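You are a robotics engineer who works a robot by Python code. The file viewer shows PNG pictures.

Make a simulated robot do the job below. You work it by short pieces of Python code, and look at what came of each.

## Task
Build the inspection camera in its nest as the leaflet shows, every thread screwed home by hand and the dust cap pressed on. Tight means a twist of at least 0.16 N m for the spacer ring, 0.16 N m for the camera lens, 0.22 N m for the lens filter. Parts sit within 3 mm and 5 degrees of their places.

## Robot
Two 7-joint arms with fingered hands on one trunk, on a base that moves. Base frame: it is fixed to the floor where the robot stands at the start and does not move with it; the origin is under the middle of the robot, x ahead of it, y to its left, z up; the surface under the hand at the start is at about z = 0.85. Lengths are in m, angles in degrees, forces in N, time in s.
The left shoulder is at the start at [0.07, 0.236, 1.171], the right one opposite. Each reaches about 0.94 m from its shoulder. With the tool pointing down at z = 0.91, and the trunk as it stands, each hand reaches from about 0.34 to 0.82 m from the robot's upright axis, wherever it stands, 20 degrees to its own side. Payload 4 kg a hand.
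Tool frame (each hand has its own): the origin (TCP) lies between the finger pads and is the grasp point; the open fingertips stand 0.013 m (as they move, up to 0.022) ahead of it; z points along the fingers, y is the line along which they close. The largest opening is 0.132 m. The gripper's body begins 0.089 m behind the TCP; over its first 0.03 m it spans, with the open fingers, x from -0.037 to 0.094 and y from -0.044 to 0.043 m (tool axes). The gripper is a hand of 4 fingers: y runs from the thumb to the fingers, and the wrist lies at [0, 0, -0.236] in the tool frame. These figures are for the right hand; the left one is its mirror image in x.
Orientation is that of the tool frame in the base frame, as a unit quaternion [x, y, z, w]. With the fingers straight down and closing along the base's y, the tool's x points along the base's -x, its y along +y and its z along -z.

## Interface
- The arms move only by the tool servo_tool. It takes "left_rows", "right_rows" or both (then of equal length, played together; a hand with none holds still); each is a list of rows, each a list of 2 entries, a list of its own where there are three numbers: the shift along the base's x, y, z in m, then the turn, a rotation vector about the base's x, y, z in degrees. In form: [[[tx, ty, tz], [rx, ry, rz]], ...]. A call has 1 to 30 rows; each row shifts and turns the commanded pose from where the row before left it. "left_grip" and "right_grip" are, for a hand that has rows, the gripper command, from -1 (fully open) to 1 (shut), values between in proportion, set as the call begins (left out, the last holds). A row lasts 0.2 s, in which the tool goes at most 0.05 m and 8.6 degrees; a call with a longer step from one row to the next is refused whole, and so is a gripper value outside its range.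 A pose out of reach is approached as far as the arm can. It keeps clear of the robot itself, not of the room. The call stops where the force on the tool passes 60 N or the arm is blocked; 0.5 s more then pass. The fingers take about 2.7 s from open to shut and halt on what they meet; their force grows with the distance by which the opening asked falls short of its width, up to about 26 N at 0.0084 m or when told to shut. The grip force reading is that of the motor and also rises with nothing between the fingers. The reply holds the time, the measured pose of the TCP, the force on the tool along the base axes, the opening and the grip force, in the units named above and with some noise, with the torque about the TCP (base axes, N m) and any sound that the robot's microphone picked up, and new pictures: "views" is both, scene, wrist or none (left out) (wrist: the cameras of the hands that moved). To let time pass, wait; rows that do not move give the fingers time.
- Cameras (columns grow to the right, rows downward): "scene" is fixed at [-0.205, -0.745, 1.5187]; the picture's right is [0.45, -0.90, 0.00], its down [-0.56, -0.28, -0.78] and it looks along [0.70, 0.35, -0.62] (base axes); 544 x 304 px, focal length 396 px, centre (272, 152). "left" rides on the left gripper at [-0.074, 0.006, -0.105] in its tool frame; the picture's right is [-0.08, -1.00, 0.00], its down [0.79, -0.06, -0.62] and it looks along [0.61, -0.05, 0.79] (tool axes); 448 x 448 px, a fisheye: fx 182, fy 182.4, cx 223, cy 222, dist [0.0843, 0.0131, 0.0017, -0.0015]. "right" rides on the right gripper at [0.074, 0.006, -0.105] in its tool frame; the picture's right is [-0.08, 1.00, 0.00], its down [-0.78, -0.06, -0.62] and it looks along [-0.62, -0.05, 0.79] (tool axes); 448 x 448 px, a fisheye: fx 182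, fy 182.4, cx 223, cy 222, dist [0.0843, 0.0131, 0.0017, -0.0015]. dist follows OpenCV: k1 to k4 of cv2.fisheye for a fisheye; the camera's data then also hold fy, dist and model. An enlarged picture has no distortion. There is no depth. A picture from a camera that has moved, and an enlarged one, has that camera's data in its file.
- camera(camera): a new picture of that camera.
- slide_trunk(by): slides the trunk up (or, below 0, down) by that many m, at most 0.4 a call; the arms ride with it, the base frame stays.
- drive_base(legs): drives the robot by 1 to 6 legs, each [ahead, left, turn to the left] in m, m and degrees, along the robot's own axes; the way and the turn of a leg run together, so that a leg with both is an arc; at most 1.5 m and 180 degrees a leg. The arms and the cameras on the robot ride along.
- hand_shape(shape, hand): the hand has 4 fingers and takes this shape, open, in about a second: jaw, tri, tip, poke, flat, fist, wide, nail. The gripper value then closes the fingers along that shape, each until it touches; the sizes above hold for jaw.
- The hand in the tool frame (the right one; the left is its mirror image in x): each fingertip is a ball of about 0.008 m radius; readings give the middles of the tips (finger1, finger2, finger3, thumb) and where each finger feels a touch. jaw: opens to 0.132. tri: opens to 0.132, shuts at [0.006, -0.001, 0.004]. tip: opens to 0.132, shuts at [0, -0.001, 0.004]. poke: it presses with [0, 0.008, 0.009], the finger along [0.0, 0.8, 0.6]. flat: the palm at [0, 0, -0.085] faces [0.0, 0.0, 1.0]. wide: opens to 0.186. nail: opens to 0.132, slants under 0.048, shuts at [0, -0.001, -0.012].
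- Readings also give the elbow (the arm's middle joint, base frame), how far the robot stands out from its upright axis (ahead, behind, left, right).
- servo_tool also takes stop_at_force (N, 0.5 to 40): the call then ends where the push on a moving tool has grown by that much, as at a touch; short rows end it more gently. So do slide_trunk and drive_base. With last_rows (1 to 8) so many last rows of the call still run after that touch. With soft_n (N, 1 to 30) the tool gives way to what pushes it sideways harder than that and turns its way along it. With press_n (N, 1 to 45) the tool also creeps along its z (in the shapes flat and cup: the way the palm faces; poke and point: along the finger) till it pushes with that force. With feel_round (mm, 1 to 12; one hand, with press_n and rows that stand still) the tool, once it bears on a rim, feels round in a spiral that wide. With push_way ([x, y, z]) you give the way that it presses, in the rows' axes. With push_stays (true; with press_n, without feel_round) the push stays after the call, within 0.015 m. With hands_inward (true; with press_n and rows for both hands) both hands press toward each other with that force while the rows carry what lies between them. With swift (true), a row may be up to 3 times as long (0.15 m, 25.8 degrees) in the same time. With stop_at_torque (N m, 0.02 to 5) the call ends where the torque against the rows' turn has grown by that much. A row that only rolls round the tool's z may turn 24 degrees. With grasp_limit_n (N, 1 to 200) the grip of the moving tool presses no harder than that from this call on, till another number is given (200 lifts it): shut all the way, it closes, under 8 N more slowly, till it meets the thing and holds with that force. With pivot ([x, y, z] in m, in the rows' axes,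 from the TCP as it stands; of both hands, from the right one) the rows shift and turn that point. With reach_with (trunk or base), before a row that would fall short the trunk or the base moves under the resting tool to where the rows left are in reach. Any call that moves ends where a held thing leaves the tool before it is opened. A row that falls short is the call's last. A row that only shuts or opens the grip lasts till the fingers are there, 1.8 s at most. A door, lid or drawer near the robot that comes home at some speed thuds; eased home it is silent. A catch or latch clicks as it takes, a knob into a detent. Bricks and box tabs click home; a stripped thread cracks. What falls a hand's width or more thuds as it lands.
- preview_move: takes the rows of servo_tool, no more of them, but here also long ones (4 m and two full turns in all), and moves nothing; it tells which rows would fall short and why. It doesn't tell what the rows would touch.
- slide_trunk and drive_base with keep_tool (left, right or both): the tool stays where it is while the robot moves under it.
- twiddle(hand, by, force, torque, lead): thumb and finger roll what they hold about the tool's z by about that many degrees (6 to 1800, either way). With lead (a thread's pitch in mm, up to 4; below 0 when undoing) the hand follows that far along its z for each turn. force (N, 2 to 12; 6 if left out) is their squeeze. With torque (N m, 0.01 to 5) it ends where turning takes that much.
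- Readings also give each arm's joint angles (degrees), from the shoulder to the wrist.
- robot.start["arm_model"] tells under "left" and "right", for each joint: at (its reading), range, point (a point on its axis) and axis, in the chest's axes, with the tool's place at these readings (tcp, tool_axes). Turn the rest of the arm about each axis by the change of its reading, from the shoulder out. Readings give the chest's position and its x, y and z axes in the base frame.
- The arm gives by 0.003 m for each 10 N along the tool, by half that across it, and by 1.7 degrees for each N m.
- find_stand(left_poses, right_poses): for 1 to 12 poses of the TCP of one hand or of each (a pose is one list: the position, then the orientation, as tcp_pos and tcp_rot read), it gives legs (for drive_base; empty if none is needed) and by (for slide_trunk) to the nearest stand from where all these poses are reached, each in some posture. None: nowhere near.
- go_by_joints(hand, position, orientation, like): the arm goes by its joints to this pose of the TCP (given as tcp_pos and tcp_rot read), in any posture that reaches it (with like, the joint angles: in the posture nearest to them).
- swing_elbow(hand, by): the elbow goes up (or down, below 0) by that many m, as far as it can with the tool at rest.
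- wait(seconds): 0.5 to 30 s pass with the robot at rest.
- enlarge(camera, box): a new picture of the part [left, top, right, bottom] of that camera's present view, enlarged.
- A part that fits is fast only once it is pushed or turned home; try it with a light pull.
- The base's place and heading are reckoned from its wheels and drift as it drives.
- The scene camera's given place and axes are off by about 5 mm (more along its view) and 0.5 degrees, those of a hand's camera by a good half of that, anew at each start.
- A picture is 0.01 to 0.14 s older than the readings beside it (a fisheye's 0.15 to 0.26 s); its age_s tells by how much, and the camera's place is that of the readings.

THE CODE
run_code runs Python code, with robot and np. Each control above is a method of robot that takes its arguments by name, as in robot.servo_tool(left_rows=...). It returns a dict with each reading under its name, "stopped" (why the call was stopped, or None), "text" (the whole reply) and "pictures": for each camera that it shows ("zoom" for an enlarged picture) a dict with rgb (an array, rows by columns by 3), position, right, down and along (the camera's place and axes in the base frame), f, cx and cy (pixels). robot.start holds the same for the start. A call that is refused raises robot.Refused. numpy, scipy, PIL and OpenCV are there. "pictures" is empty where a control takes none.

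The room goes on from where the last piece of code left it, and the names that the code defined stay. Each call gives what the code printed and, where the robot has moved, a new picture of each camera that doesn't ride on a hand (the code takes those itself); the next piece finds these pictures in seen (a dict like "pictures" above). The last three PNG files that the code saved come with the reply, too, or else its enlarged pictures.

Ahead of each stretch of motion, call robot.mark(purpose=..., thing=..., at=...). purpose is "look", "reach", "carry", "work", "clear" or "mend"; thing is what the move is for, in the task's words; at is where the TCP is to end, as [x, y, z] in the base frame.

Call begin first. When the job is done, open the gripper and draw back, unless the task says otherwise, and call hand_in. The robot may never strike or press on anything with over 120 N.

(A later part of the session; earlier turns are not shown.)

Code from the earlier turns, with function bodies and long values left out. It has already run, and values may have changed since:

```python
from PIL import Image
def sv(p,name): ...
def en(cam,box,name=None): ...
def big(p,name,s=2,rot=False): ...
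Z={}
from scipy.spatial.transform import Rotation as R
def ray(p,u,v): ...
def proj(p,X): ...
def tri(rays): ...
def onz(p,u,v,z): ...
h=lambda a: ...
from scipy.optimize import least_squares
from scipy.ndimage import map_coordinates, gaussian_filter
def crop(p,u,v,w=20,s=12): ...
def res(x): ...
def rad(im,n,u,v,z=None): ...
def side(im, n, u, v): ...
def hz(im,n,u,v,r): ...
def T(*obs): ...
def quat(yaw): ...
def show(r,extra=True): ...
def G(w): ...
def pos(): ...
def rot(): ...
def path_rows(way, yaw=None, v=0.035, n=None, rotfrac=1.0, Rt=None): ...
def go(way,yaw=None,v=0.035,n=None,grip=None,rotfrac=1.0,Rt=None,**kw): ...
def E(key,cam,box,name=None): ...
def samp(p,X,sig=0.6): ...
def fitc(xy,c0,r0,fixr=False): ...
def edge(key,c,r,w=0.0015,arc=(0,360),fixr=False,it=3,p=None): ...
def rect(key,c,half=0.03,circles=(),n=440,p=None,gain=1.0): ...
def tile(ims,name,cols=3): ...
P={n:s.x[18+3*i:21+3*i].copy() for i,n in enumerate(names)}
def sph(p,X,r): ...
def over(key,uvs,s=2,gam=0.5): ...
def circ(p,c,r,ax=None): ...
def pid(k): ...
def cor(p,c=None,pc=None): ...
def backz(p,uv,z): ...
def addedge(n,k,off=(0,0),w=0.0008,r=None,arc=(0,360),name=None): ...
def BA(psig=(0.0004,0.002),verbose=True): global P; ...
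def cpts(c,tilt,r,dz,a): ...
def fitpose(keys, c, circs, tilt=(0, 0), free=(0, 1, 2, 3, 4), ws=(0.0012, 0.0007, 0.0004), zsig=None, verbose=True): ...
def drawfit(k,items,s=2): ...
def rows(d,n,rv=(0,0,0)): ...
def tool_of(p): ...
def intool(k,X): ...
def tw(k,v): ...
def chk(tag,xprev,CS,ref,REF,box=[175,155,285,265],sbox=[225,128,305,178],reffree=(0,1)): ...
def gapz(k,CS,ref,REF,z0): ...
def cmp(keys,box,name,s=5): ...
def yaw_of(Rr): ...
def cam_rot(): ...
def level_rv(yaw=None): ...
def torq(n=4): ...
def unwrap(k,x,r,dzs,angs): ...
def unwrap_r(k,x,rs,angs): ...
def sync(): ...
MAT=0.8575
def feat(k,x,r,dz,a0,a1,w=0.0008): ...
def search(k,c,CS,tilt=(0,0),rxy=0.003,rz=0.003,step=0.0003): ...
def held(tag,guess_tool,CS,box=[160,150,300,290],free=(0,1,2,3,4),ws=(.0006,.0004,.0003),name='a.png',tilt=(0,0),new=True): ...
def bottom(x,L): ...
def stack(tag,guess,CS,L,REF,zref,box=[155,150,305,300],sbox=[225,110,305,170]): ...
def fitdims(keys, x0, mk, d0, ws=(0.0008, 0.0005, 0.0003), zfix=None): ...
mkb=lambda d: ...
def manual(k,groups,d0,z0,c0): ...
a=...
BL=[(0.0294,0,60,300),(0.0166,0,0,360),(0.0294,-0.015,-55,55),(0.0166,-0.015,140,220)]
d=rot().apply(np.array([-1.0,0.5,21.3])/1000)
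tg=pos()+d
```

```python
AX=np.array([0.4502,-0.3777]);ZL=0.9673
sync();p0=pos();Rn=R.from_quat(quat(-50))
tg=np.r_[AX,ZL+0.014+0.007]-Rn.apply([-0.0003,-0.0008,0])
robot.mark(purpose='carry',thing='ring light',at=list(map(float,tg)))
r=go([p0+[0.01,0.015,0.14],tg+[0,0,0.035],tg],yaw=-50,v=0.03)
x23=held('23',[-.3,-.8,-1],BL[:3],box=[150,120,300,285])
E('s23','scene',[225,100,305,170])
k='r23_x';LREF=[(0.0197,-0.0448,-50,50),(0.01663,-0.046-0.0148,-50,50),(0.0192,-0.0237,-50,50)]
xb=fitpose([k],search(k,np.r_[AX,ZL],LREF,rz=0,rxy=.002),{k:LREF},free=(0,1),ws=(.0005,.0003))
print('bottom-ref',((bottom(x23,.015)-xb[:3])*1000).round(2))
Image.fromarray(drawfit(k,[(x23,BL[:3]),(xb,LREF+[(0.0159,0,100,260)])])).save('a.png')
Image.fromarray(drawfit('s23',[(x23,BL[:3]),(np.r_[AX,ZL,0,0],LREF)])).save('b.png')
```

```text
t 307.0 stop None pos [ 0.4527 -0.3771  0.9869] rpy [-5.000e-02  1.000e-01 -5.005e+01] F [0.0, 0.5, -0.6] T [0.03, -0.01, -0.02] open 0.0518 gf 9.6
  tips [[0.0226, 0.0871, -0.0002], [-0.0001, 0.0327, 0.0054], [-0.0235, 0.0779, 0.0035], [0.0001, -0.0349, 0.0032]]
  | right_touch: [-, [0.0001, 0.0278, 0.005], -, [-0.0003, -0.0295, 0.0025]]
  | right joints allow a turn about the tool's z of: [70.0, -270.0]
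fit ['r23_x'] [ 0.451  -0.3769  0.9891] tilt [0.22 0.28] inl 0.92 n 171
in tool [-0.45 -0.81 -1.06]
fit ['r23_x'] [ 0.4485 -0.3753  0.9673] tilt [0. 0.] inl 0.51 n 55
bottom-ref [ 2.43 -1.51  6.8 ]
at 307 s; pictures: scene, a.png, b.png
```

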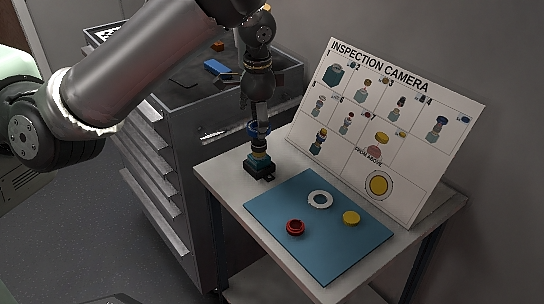

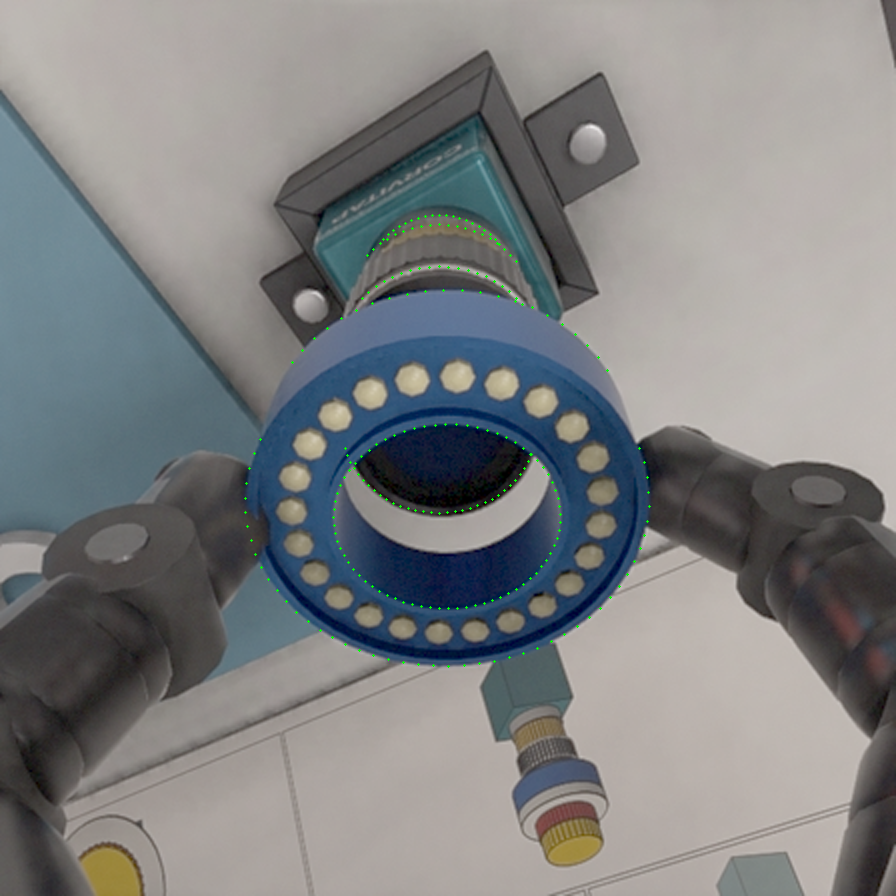

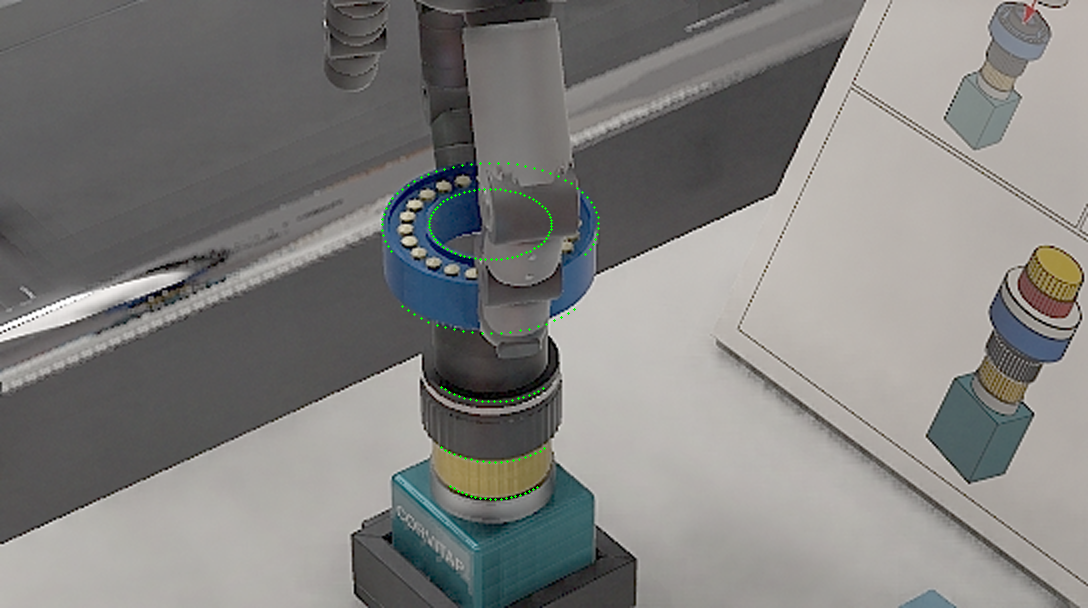

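```python
k='r23_x';LREF=[(0.0159,0,125,235),(0.0197,-0.0448,-60,60),(0.0195,-0.028,-60,60)]
xb=fitpose([k],search(k,np.r_[x23[:2],ZL],LREF,rz=0,rxy=.002),{k:LREF},free=(0,1),ws=(.0005,.0003))
o=(bottom(x23,.015)-xb[:3]);print('bottom-ref',(o*1000).round(2),'tool',rot().inv().apply(o)*1000)
xb2=fitpose([k],xb[:3],{k:LREF[:1]},free=(0,1),ws=(.0005,.0003));o=(bottom(x23,.015)-xb2[:3]);print('tool',rot().inv().apply(o)*1000)
Image.fromarray(drawfit(k,[(x23,BL),(xb,LREF)],s=3)[450:1000,400:950]).resize((1100,1100)).save('a.png')
```

```text
fit ['r23_x'] [ 0.4495 -0.3762  0.9673] tilt [0. 0.] inl 0.48 n 80
bottom-ref [ 1.38 -0.65  6.8 ] tool [-1.36901832  0.63400504 -6.79979044]
fit ['r23_x'] [ 0.4492 -0.3757  0.9673] tilt [0. 0.] inl 1.0 n 28
tool [-1.98846028  0.58385834 -6.8008707 ]
at 307 s; pictures: a.png
```

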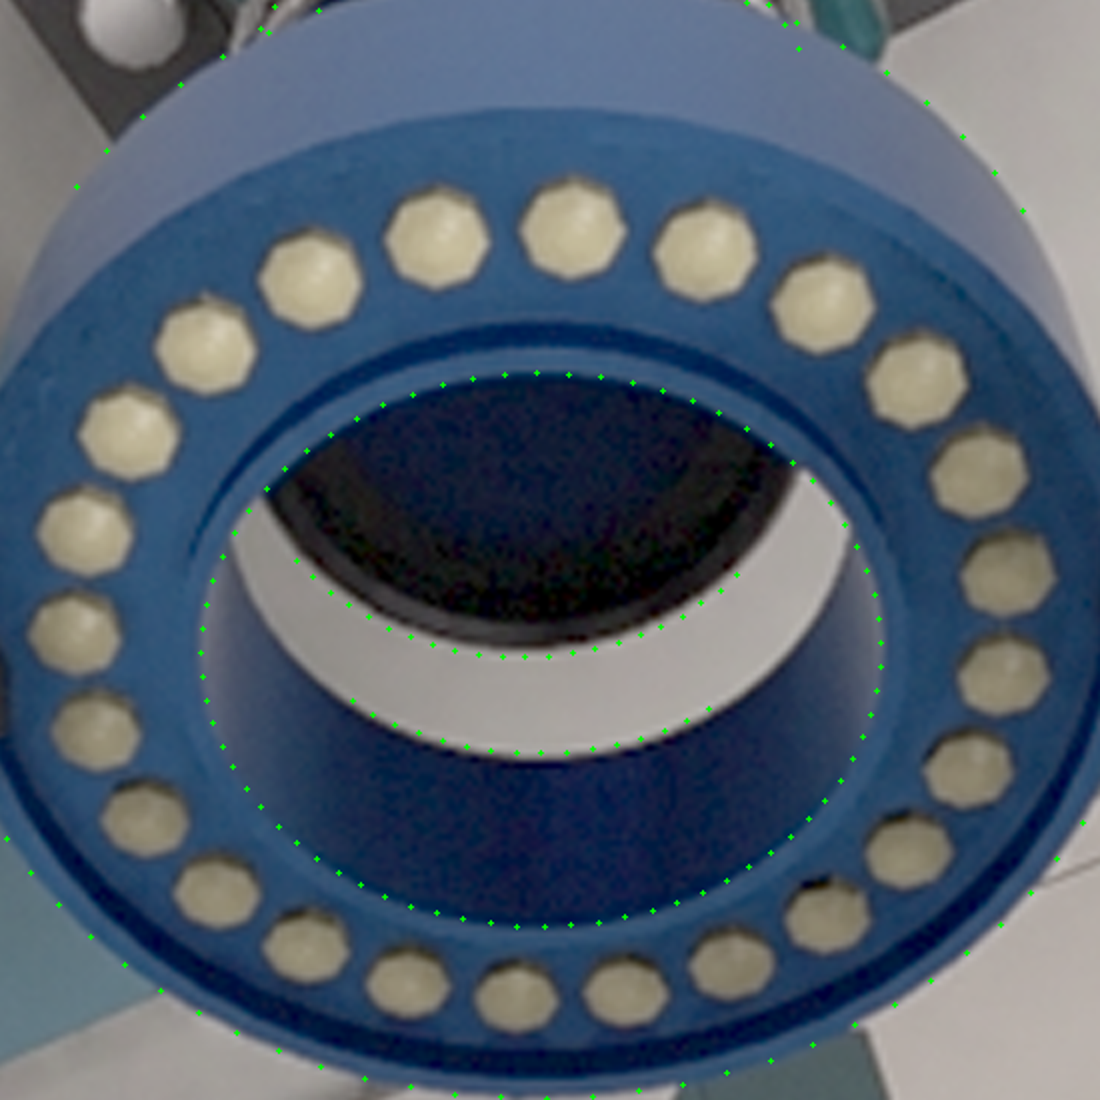

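```python
def lateral(k,xa,CA,xb_,CB):
    a=fitpose([k],xa,{k:CA},free=(0,1),ws=(.001,.0005),verbose=False);b=fitpose([k],xb_,{k:CB},free=(0,1),ws=(.001,.0005),verbose=False)
    d=b[:2]-cor(Z[k])['position'][:2];d/=np.linalg.norm(d);rt=np.array([d[1],-d[0]]);v=(a-b)[:2]@rt;print('scene lateral mm',round(v*1000,2),rt.round(2),a[:3].round(4),b[:3].round(4));return v,rt
SIDE=lambda r,dz:[(r,dz,70,110),(r,dz,250,290)]
v,rt=lateral('s23',x23[:3],SIDE(0.0294,-0.001)+SIDE(0.0294,-0.014),np.r_[AX,ZL],SIDE(0.0197,-0.036)+SIDE(0.0197,-0.043))
ty=rot().apply([0,1,0])[:2]
o=np.linalg.solve(np.array([rt,ty]),[v,0.0006]);print(o*1000)
```

```text
scene lateral mm 0.2 [ 0.49 -0.87] [ 0.452  -0.3759  0.9891] [ 0.4486 -0.3776  0.9673]
[0.6622472  0.14373246]
at 307 s; pictures: none, as the robot has not moved
```

```python
p0=pos()
robot.mark(purpose='carry',thing='ring light',at=list(map(float,p0+[-o[0],-o[1],-0.031])))
r=show(robot.servo_tool(right_rows=rows([-o[0],-o[1],-0.004],1)+rows([0,0,-0.008],3)+rows([0,0,-0.016],4)+rows([0,0,-0.008],4),stop_at_force=3.5))
print(pos()-p0)
x24=held('24',[-.4,-.8,-1],[(0.0294,0,60,300),(0.0294,-0.015,-55,55),(0.0166,0,-70,70)],box=[150,120,300,285]);E('s24','scene',[225,100,305,170],'b.png')
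```

```text
t 309.8 stop stopped in row 11 (right hand): the force on the tool changed by as much as was asked; the commanded pose now lies on the row's line, as far along as the tool got pos [ 0.4515 -0.3771  0.9573] rpy [ 1.000e-01  5.000e-02 -5.005e+01] F [1.3, -0.2, 0.6] T [-0.01, 0.0, -0.01] open 0.0518 gf 10.1
  tips [[0.0226, 0.0871, -0.0002], [-0.0001, 0.0327, 0.0054], [-0.0235, 0.0779, 0.0035], [0.0001, -0.0349, 0.0032]]
  | right_touch: [-, [-0.0005, 0.0283, 0.0055], -, [0.0001, -0.0294, 0.003]]
  | right joints allow a turn about the tool's z of: [70.0, -280.0]
  | stopped in row 11 (right hand): the force on the tool changed by as much as was asked; the commanded pose now lies on the row's line, as far along as the tool got
[-0.0012  0.     -0.0296]
fit ['r24_x'] [ 0.4505 -0.3787  0.9582] tilt [-0.04  0.18] inl 0.93 n 116
in tool [-0.56 -0.68 -1.26]
at 310 s; pictures: scene, a.png, b.png
```

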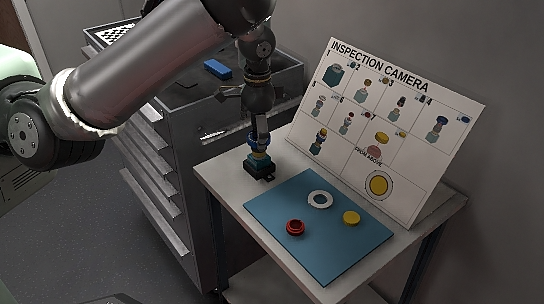

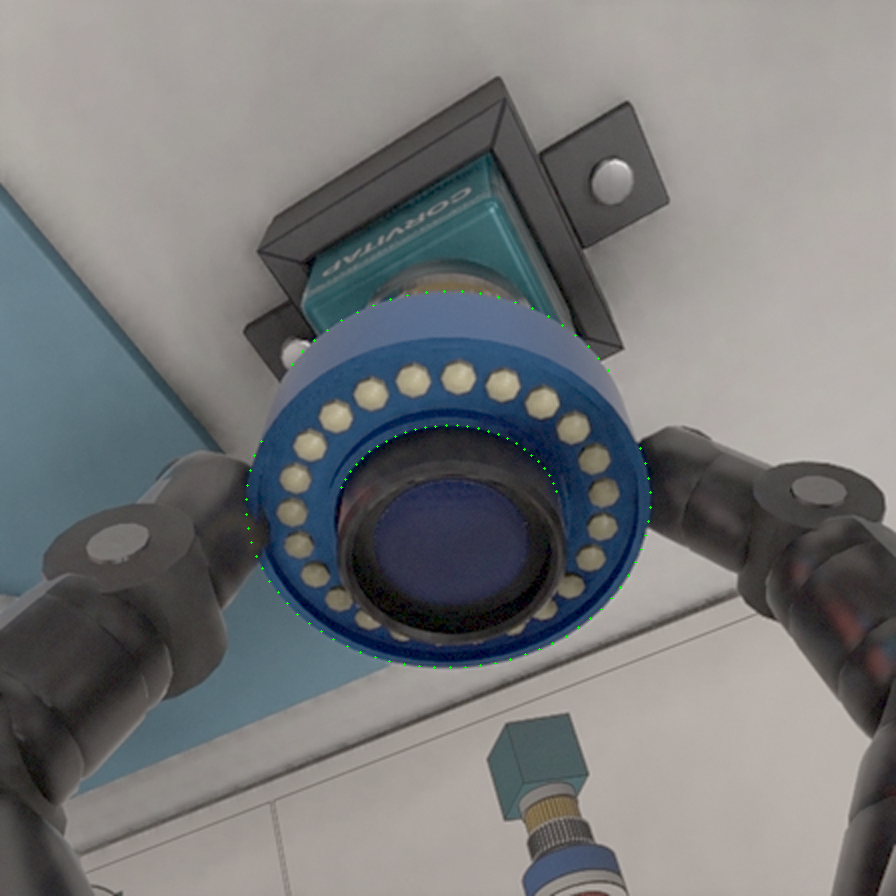

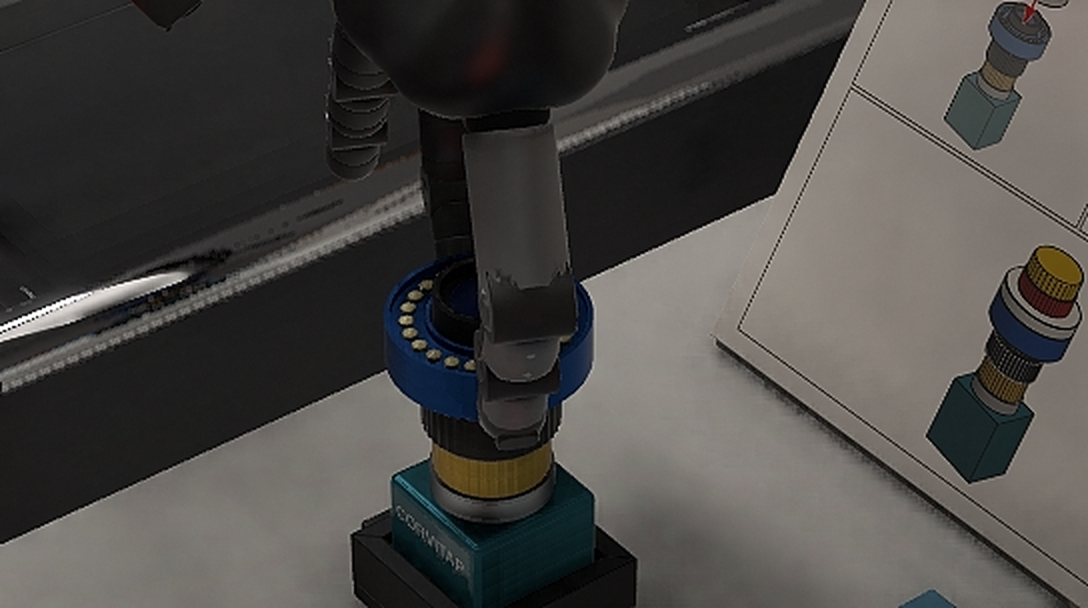

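```python
robot.mark(purpose='clear',thing='ring light',at=list(map(float,pos())))
r=show(robot.servo_tool(right_rows=rows([0,0,0],1),right_grip=G(0.072)))
sync();p0=pos()
tg=np.r_[P['white'][:2],0.890]-R.from_quat(quat(-42)).apply([0,-0.0008,0])
robot.mark(purpose='reach',thing='diffuser ring',at=list(map(float,tg)))
r=go([p0+[0,0,0.07],tg+[0.003,0.02,0.10],tg],yaw=-42,v=0.03,views='wrist')
big(r['pictures']['right'],'b.png')
WH=[(0.0289,0,0,360),(0.0165,0,0,360),(0.0289,-0.0078,-50,50)]
x25=held('25',[0,-.8,24.5],WH,free=(0,1,2),box=[155,125,295,265])
E('s25','scene',[225,100,305,180],'c.png')
```

```text
t 311.5 stop None pos [ 0.4513 -0.3772  0.957 ] rpy [-5.000e-02  1.000e-01 -5.005e+01] F [-0.2, -0.2, -0.7] T [0.03, 0.0, -0.03] open 0.0712 gf 0.0
  tips [[0.0233, 0.0978, -0.0078], [0.0002, 0.0441, 0.0049], [-0.0236, 0.1011, -0.0114], [0.0009, -0.0461, 0.0026]]
  | right_mean force: [0.04, 0.04, 0.47]
  | right joints allow a turn about the tool's z of: [70.0, -280.0]
t 314.9 stop None pos [ 0.4132 -0.5588  0.8894] rpy [ 4.000e-02 -1.100e-01 -4.184e+01] F [0.3, -0.7, 0.4] T [-0.04, 0.01, 0.03] open 0.0712 gf 0.2
  tips [[0.0224, 0.1017, -0.012], [0.0002, 0.0441, 0.0049], [-0.0231, 0.0992, -0.0087], [0.0009, -0.0461, 0.0026]]
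  | right joints allow a turn about the tool's z of: [110.0, -250.0]
fit ['r25_x'] [ 0.4114 -0.5593  0.8648] tilt [0. 0.] inl 0.76 n 204
in tool [-1.08 -1.28 24.79]
at 315 s; pictures: scene, b.png, a.png, c.png
```

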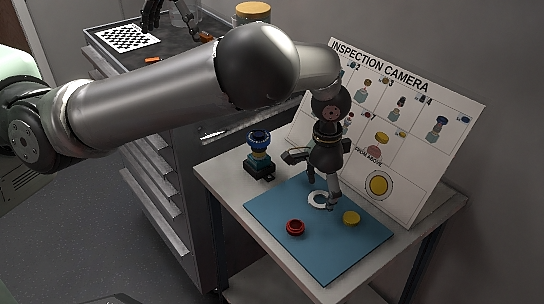

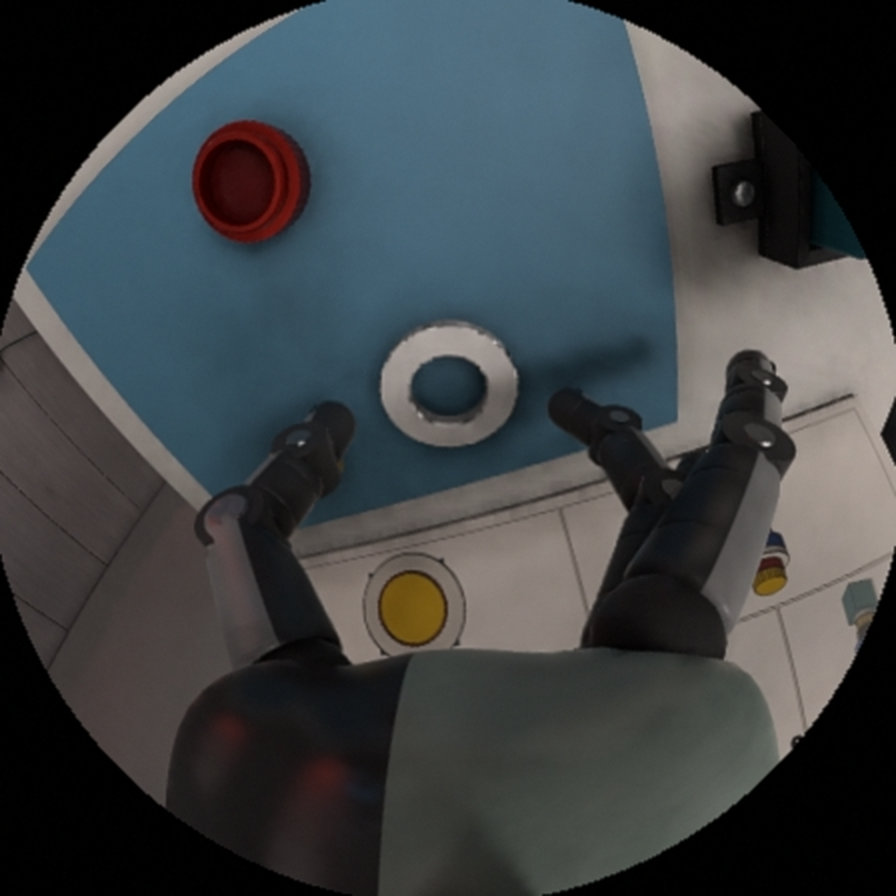

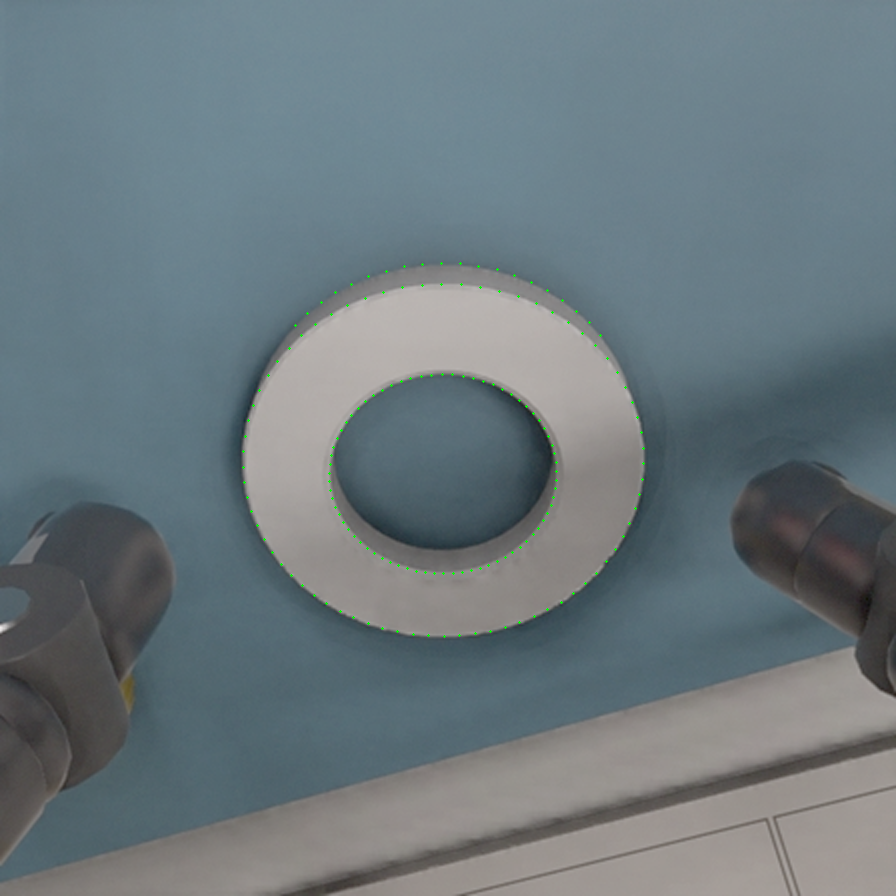

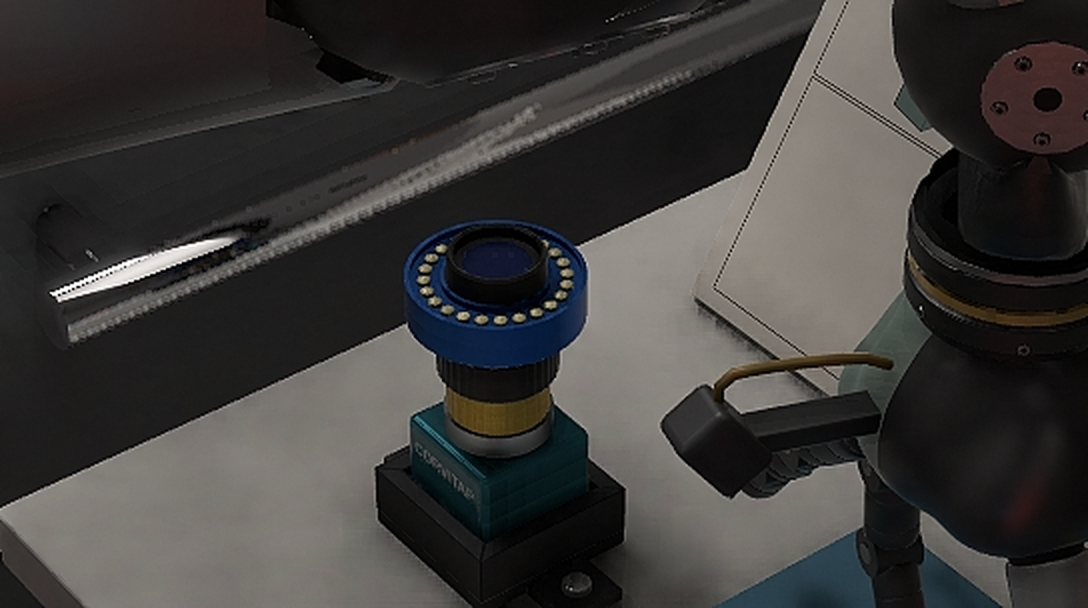

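```python
sync();d=rot().apply(np.array([-1.2,-0.5,15])/1000)
robot.mark(purpose='reach',thing='diffuser ring',at=list(map(float,pos()+d-[0,0,0.0045])))
r=show(robot.servo_tool(right_rows=rows(d,3)+rows([0,0,-0.008],6),stop_at_force=2.5))
x26=held('26',[0,-.8,5.3],WH,free=(0,1,2),box=[155,140,295,280])
```

```text
t 316.9 stop stopped in row 7 (right hand): the force on the tool changed by as much as was asked; the commanded pose now lies on the row's line, as far along as the tool got pos [ 0.4137 -0.5606  0.872 ] rpy [  0.15  -0.07 -41.84] F [0.0, -0.6, 0.0] T [0.04, -0.01, 0.0] open 0.0715 gf 0.0
  tips [[0.0224, 0.1017, -0.012], [0.0002, 0.0441, 0.0049], [-0.0231, 0.0992, -0.0087], [0.0009, -0.0461, 0.0026]]
  | right_touch: [-, [0.0011, 0.0463, 0.0143], -, -]
  | right joints allow a turn about the tool's z of: [110.0, -250.0]
  | stopped in row 7 (right hand): the force on the tool changed by as much as was asked; the commanded pose now lies on the row's line, as far along as the tool got
fit ['r26_x'] [ 0.4119 -0.5606  0.8662] tilt [0. 0.] inl 0.74 n 200
in tool [ 1.2  -0.85  5.71]
at 317 s; pictures: scene, a.png
```

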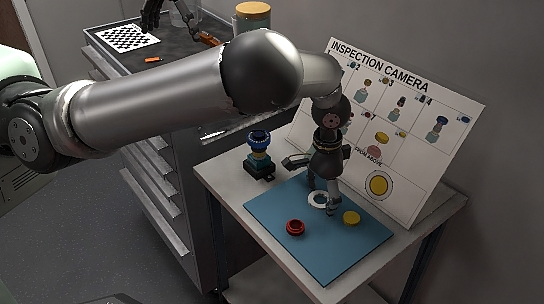

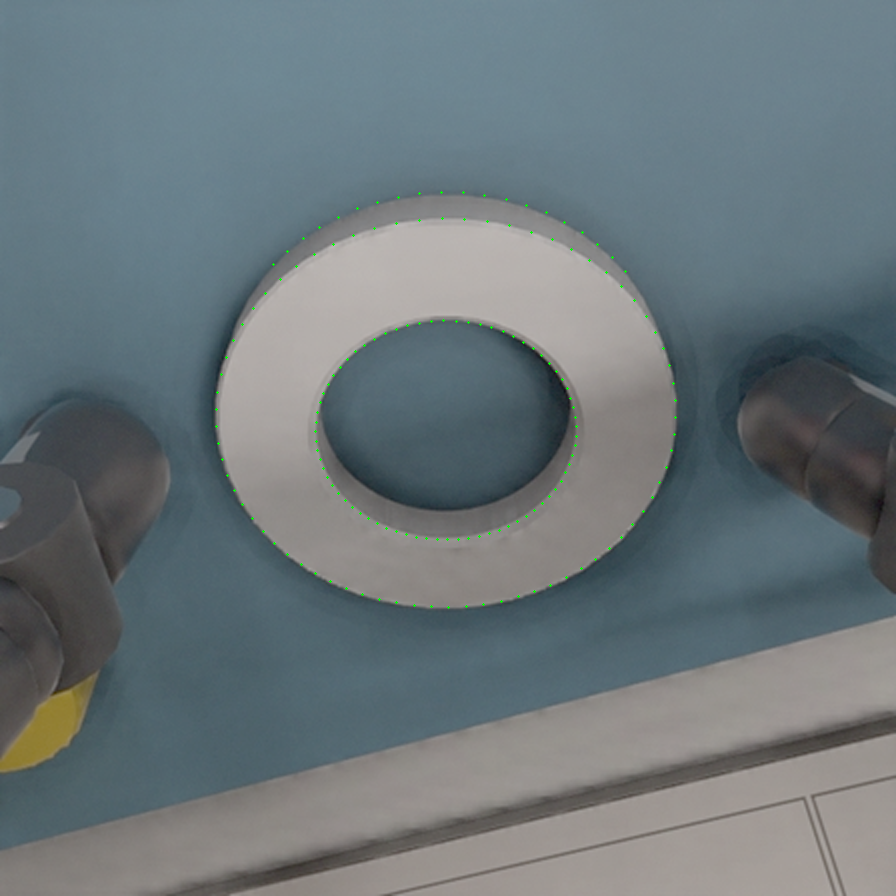

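```python
sync();Rt=rot()
rv=Rt.apply([-1.5,0,0]);d=Rt.apply([0.0008,0,0.001])
r=show(robot.servo_tool(right_rows=rows(d,1,rv)+rows([0,0,0],2),press_n=2.5))
r=show(robot.servo_tool(right_rows=rows([0,0,0],10),right_grip=1,grasp_limit_n=6,press_n=2.5))
x27=held('27',[0,-.8,4.5],WH,box=[155,140,295,280])
```

```text
t 317.8 stop None pos [ 0.4141 -0.5588  0.8728] rpy [  1.18  -0.53 -41.73] F [0.2, 0.0, 3.6] T [-0.16, 0.14, 0.06] open 0.0721 gf 0.0
  tips [[0.0224, 0.1017, -0.012], [0.0002, 0.0441, 0.0049], [-0.0231, 0.0992, -0.0087], [0.0009, -0.0461, 0.0026]]
  | right_mean force: [0.62, -0.56, 3.71]
  | right_touch: [-, -, -, [0.0041, -0.0518, 0.0122]]
  | right joints allow a turn about the tool's z of: [110.0, -250.0]
t 320.9 stop None pos [ 0.4116 -0.5603  0.872 ] rpy [  1.18  -0.53 -41.84] F [0.0, 0.8, 2.3] T [0.0, 0.06, -0.02] open 0.0524 gf 4.8
  tips [[0.0221, 0.0839, 0.0006], [-0.0002, 0.033, 0.0058], [-0.0228, 0.0892, -0.0006], [-0.0005, -0.038, 0.0036]]
  | right_mean force: [-0.53, 0.17, 2.66]
  | right_touch: [-, [-0.0017, 0.0267, 0.0076], -, [0.0001, -0.0321, 0.0071]]
  | right joints allow a turn about the tool's z of: [110.0, -250.0]
fit ['r27_x'] [ 0.412  -0.5627  0.8662] tilt [-0.68 -1.12] inl 0.76 n 197
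in tool [-1.4  -2.25  7.37]
at 321 s; pictures: scene, a.png
```

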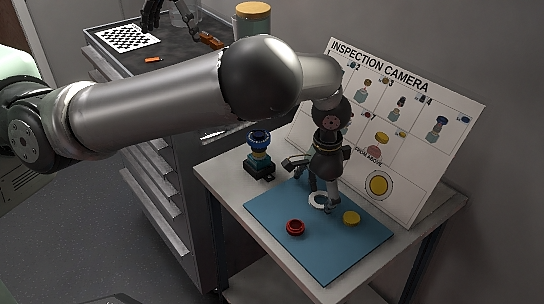

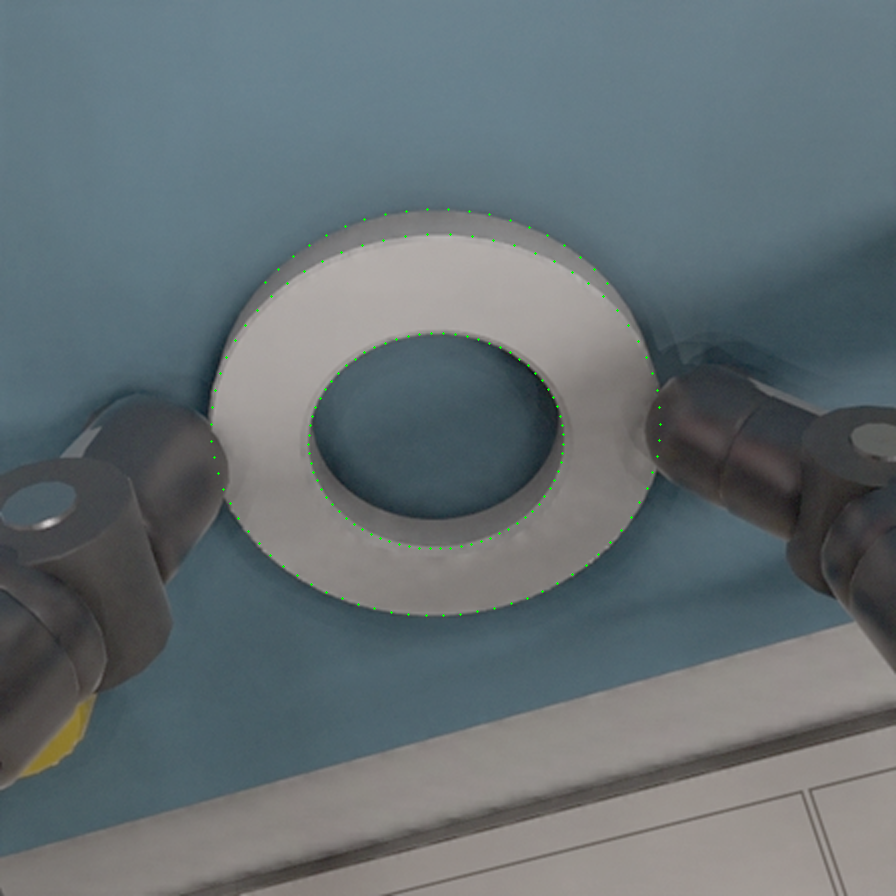

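```python
r=show(robot.servo_tool(right_rows=rows([0,0,0],7),press_n=11))
x28=held('28',[-1,-2,5],WH,box=[155,140,295,280])
```

```text
t 322.5 stop None pos [ 0.412  -0.5598  0.8716] rpy [  0.93  -0.5  -41.95] F [-1.6, -0.1, 11.1] T [-0.26, 0.26, -0.01] open 0.0526 gf 4.5
  tips [[0.0221, 0.0839, 0.0006], [-0.0006, 0.0325, 0.0058], [-0.0225, 0.0879, -0.0009], [0.0, -0.0381, 0.003]]
  | right_mean force: [-1.16, 0.06, 9.65]
  | right_touch: [-, [-0.0008, 0.0262, 0.0067], -, [0.0008, -0.0376, 0.0106]]
  | right joints allow a turn about the tool's z of: [110.0, -250.0]
fit ['r28_x'] [ 0.4128 -0.5614  0.8654] tilt [-0.59 -0.94] inl 0.76 n 199
in tool [-1.39 -1.96  6.99]
at 323 s; pictures: scene, a.png
```

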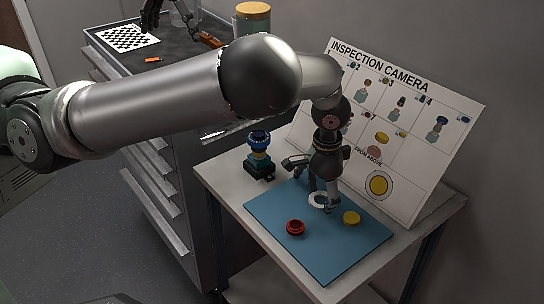

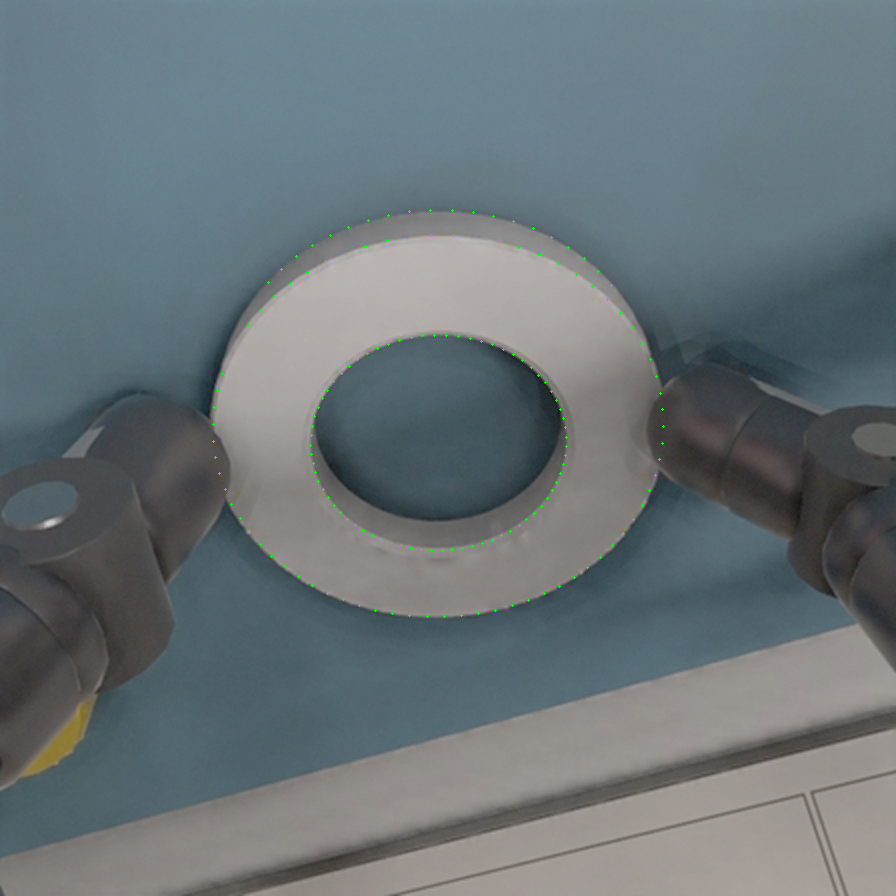

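```python
robot.mark(purpose='carry',thing='diffuser ring',at=[float(AX[0]),float(AX[1]),0.99])
r=show(robot.servo_tool(right_rows=rows([0,0,0.009],3)))
x29=held('29',[-1,-2,7],WH,box=[155,140,295,280],name='b.png')
r=show(robot.wait(seconds=1.5))
x30=held('30',[-1,-2,7],WH,box=[155,140,295,280])
```

```text
t 323.6 stop None pos [ 0.4137 -0.5587  0.877 ] rpy [  1.61  -0.37 -41.84] F [0.3, 0.3, 2.3] T [-0.06, 0.05, 0.02] open 0.0444 gf 5.6
  tips [[0.0221, 0.0839, 0.0006], [-0.0007, 0.027, 0.0034], [-0.0225, 0.0879, -0.0009], [0.0002, -0.0328, 0.0032]]
  | right_touch: [-, [-0.0028, 0.0262, 0.0131], -, [-0.0001, -0.0314, 0.0107]]
  | right joints allow a turn about the tool's z of: [110.0, -250.0]
fit ['r29_x'] [ 0.4141 -0.5624  0.8655] tilt [-0.75 -1.04] inl 0.75 n 198
in tool [-2.76 -2.24 12.12]
t 325.1 stop None pos [ 0.4136 -0.5591  0.8771] rpy [  1.46  -0.3  -41.84] F [0.7, 0.4, 2.8] T [-0.06, 0.07, -0.01] open 0.0409 gf 5.5
  tips [[0.0225, 0.0769, 0.0039], [-0.0003, 0.0243, 0.0046], [-0.0221, 0.0862, 0.0013], [-0.0007, -0.0312, 0.0032]]
  | right_mean force: [0.31, 0.3, 2.48]
  | right_touch: [-, [-0.0028, 0.0239, 0.0134], -, [-0.0014, -0.0332, 0.012]]
fit ['r30_x'] [ 0.4116 -0.5654  0.8653] tilt [-0.57 -1.24] inl 0.78 n 193
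in tool [-2.82 -5.75 12.38]
at 325 s; pictures: scene, b.png, a.png
```

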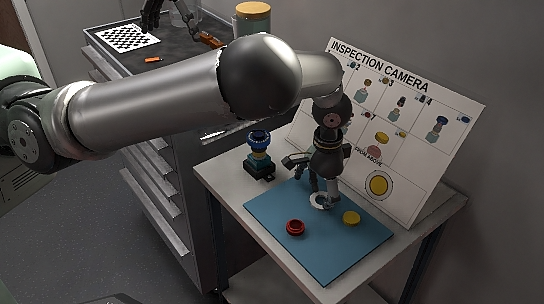

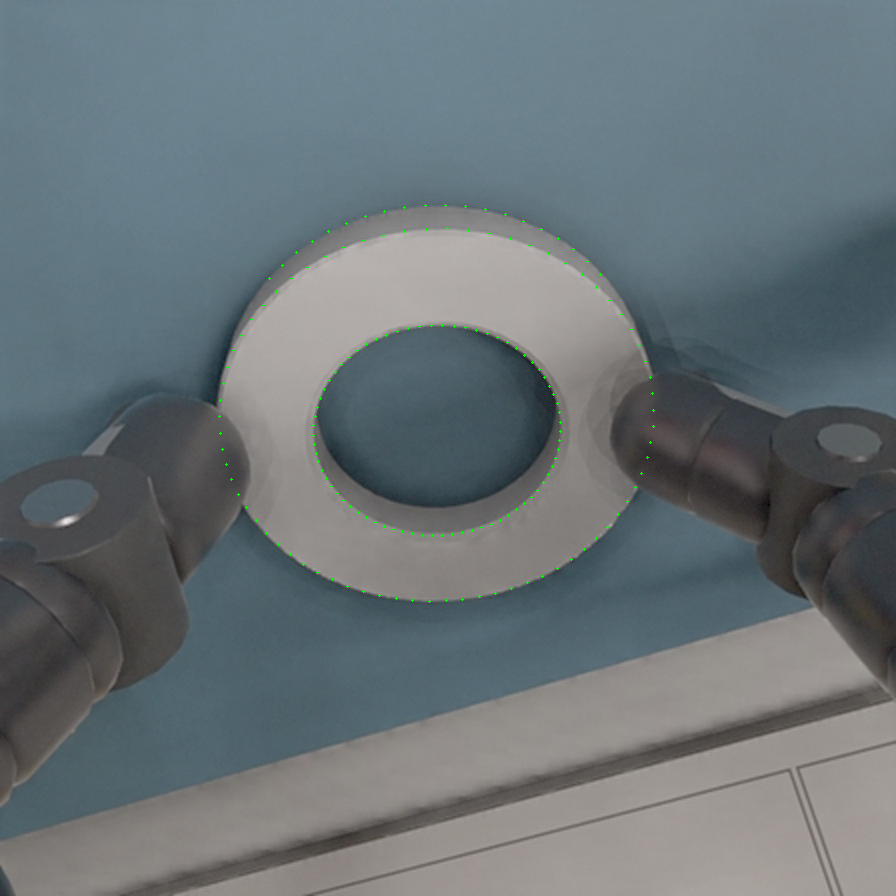

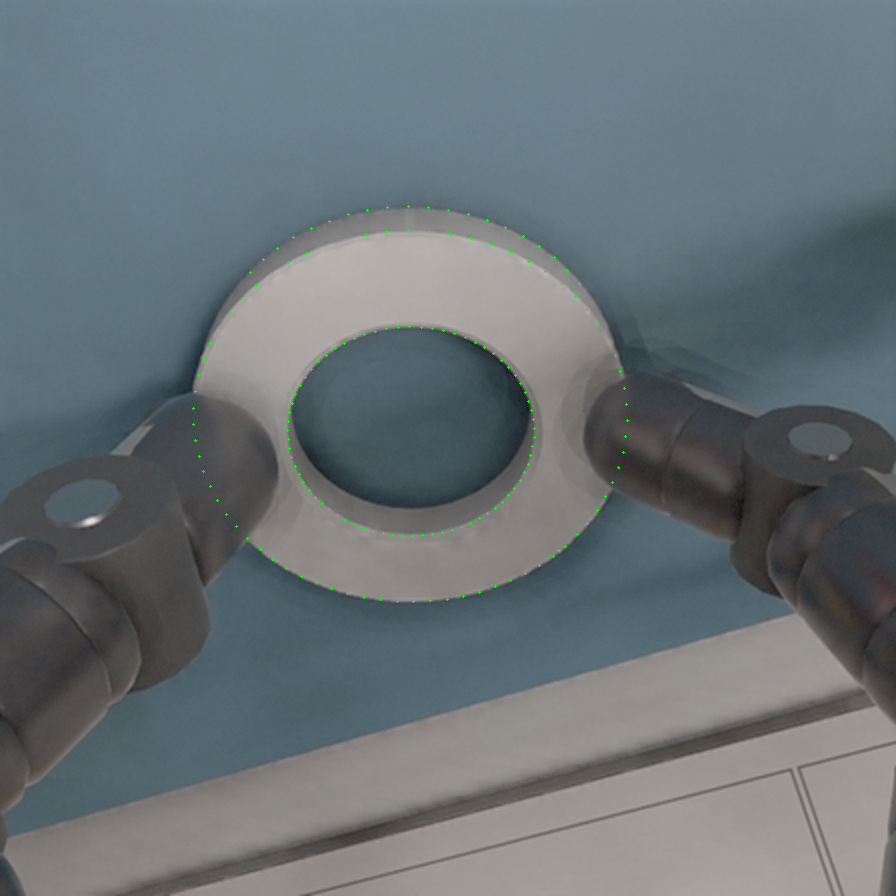

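```python
sync();p0=pos()
robot.mark(purpose='mend',thing='diffuser ring',at=list(map(float,p0+[0,0,0.022])))
r=go([p0+[-0.001,-0.004,0.022]],yaw=-42,n=3)
r=show(robot.hand_shape(shape='nail',hand='right'))
r=show(robot.servo_tool(right_rows=rows([0,0,0],1),right_grip=G(0.066)))
x31=held('31',[0,-1,34],WH,free=(0,1,2),box=[130,110,320,300])
E('s31','scene',[275,150,375,220],'b.png')
```

```text
t 326.0 stop None pos [ 0.4113 -0.5631  0.8991] rpy [  0.17   0.19 -41.84] F [-0.2, 0.1, -0.2] T [0.01, 0.02, -0.01] open 0.0409 gf 6.1
  tips [[0.0223, 0.0777, 0.004], [0.0001, 0.0238, 0.0046], [-0.0221, 0.0862, 0.0013], [-0.0007, -0.0312, 0.0032]]
  | right_touch: [-, [-0.0026, 0.0231, 0.0121], -, [-0.003, -0.0342, 0.0134]]
  | right joints allow a turn about the tool's z of: [110.0, -250.0]
t 326.9 stop None pos [ 0.4113 -0.5632  0.8991] rpy [  0.07   0.15 -41.94] F [-1.0, 0.5, 0.3] T [0.01, 0.0, -0.01] open 0.1241 gf 0.2
  tips [[0.0223, 0.0983, -0.0089], [0.0004, 0.0709, 0.0062], [-0.0226, 0.0977, -0.0085], [-0.0005, -0.0715, 0.0055]]
t 329.1 stop None pos [ 0.4113 -0.5632  0.899 ] rpy [  0.07   0.15 -41.94] F [0.5, 0.3, 0.3] T [0.01, -0.04, 0.04] open 0.0662 gf 0.1
  tips [[0.0239, 0.1015, -0.0121], [-0.0005, 0.0395, 0.002], [-0.023, 0.1035, -0.0125], [0.0008, -0.0443, 0.0005]]
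  | right_mean force: [-0.2, 0.0, -0.14]
  | right joints allow a turn about the tool's z of: [110.0, -250.0]
fit ['r31_x'] [ 0.4071 -0.5671  0.8715] tilt [0. 0.] inl 0.48 n 94
in tool [ 0.25 -4.94 28.48]
at 329 s; pictures: scene, a.png, b.png
```

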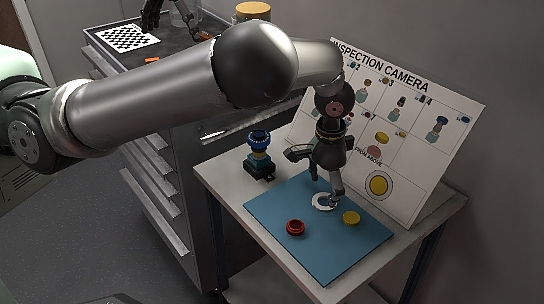

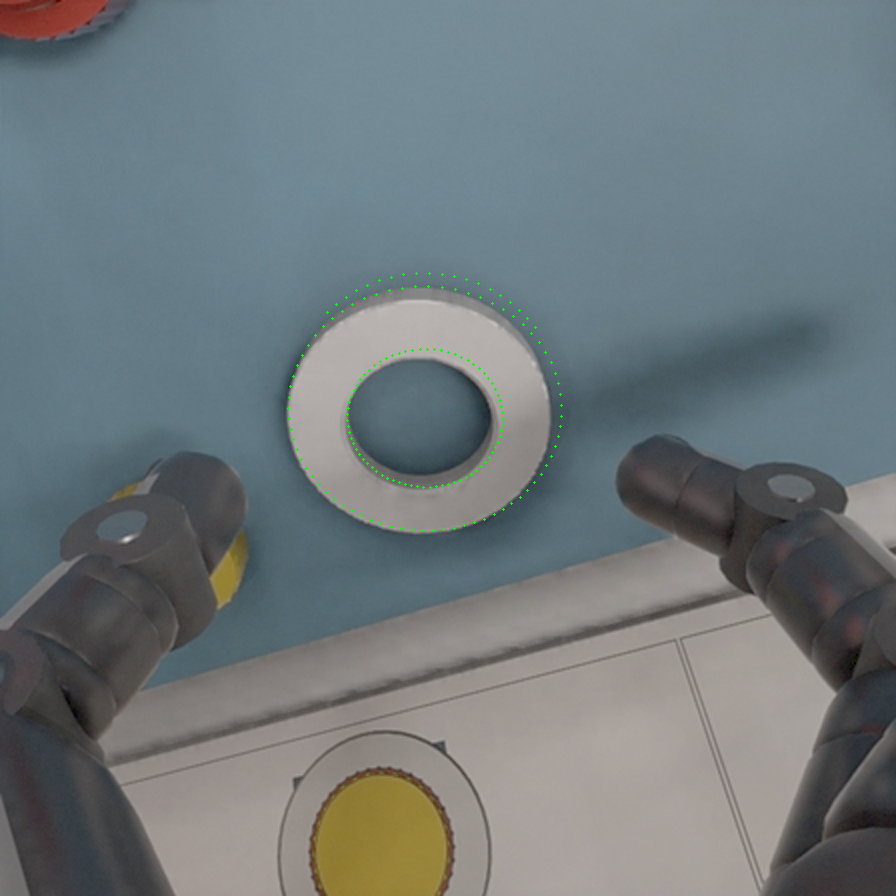

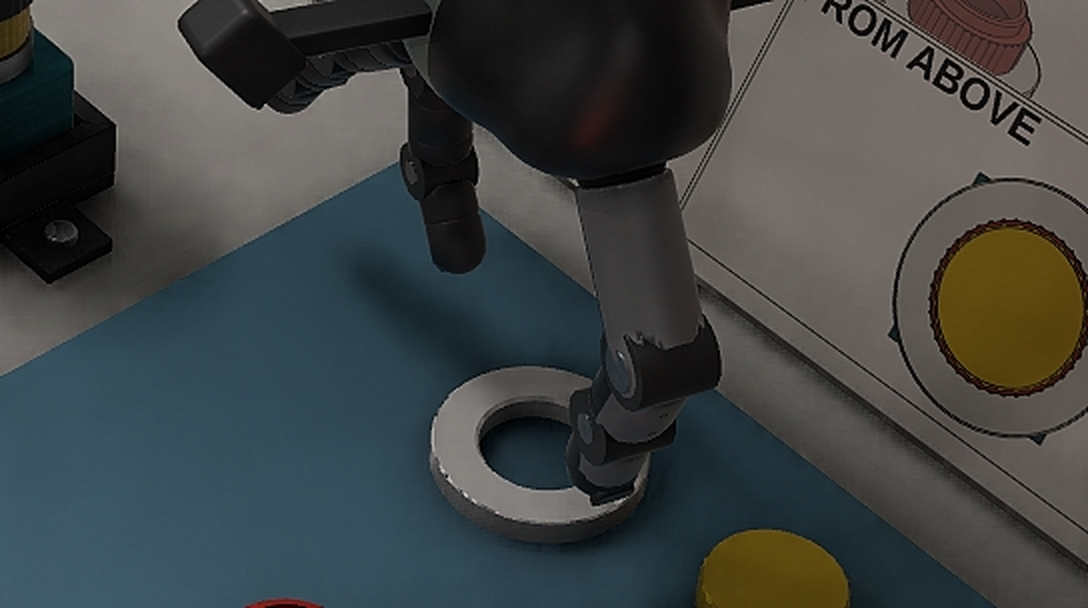

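```python
k='r31_x';c=search(k,np.r_[0.409,-0.569,0.8653],WH,rxy=.006,rz=0);x31=fitpose([k],c,{k:WH},free=(0,1,2),ws=(.0006,.0004));print(intool(k,x31))
c=search('s31',np.r_[0.409,-0.569,0.8653],[(0.0289,0,180,400),(0.0165,0,180,400)],rxy=.006,rz=0);print(c)
Image.fromarray(drawfit(k,[(x31,WH)])).save('a.png')
E('r31_f','right',[255,175,335,255]);Image.fromarray(over('r31_f',[],2,0.45)).save('b.png')
E('r31_t','right',[120,180,200,260]);Image.fromarray(over('r31_t',[],2,0.45)).save('c.png')
```

```text
fit ['r31_x'] [ 0.4089 -0.5711  0.8669] tilt [0. 0.] inl 0.64 n 203
[-3.77 -6.76 33.06]
[ 0.4102 -0.5705  0.8653]
at 329 s; pictures: a.png, b.png, c.png
```

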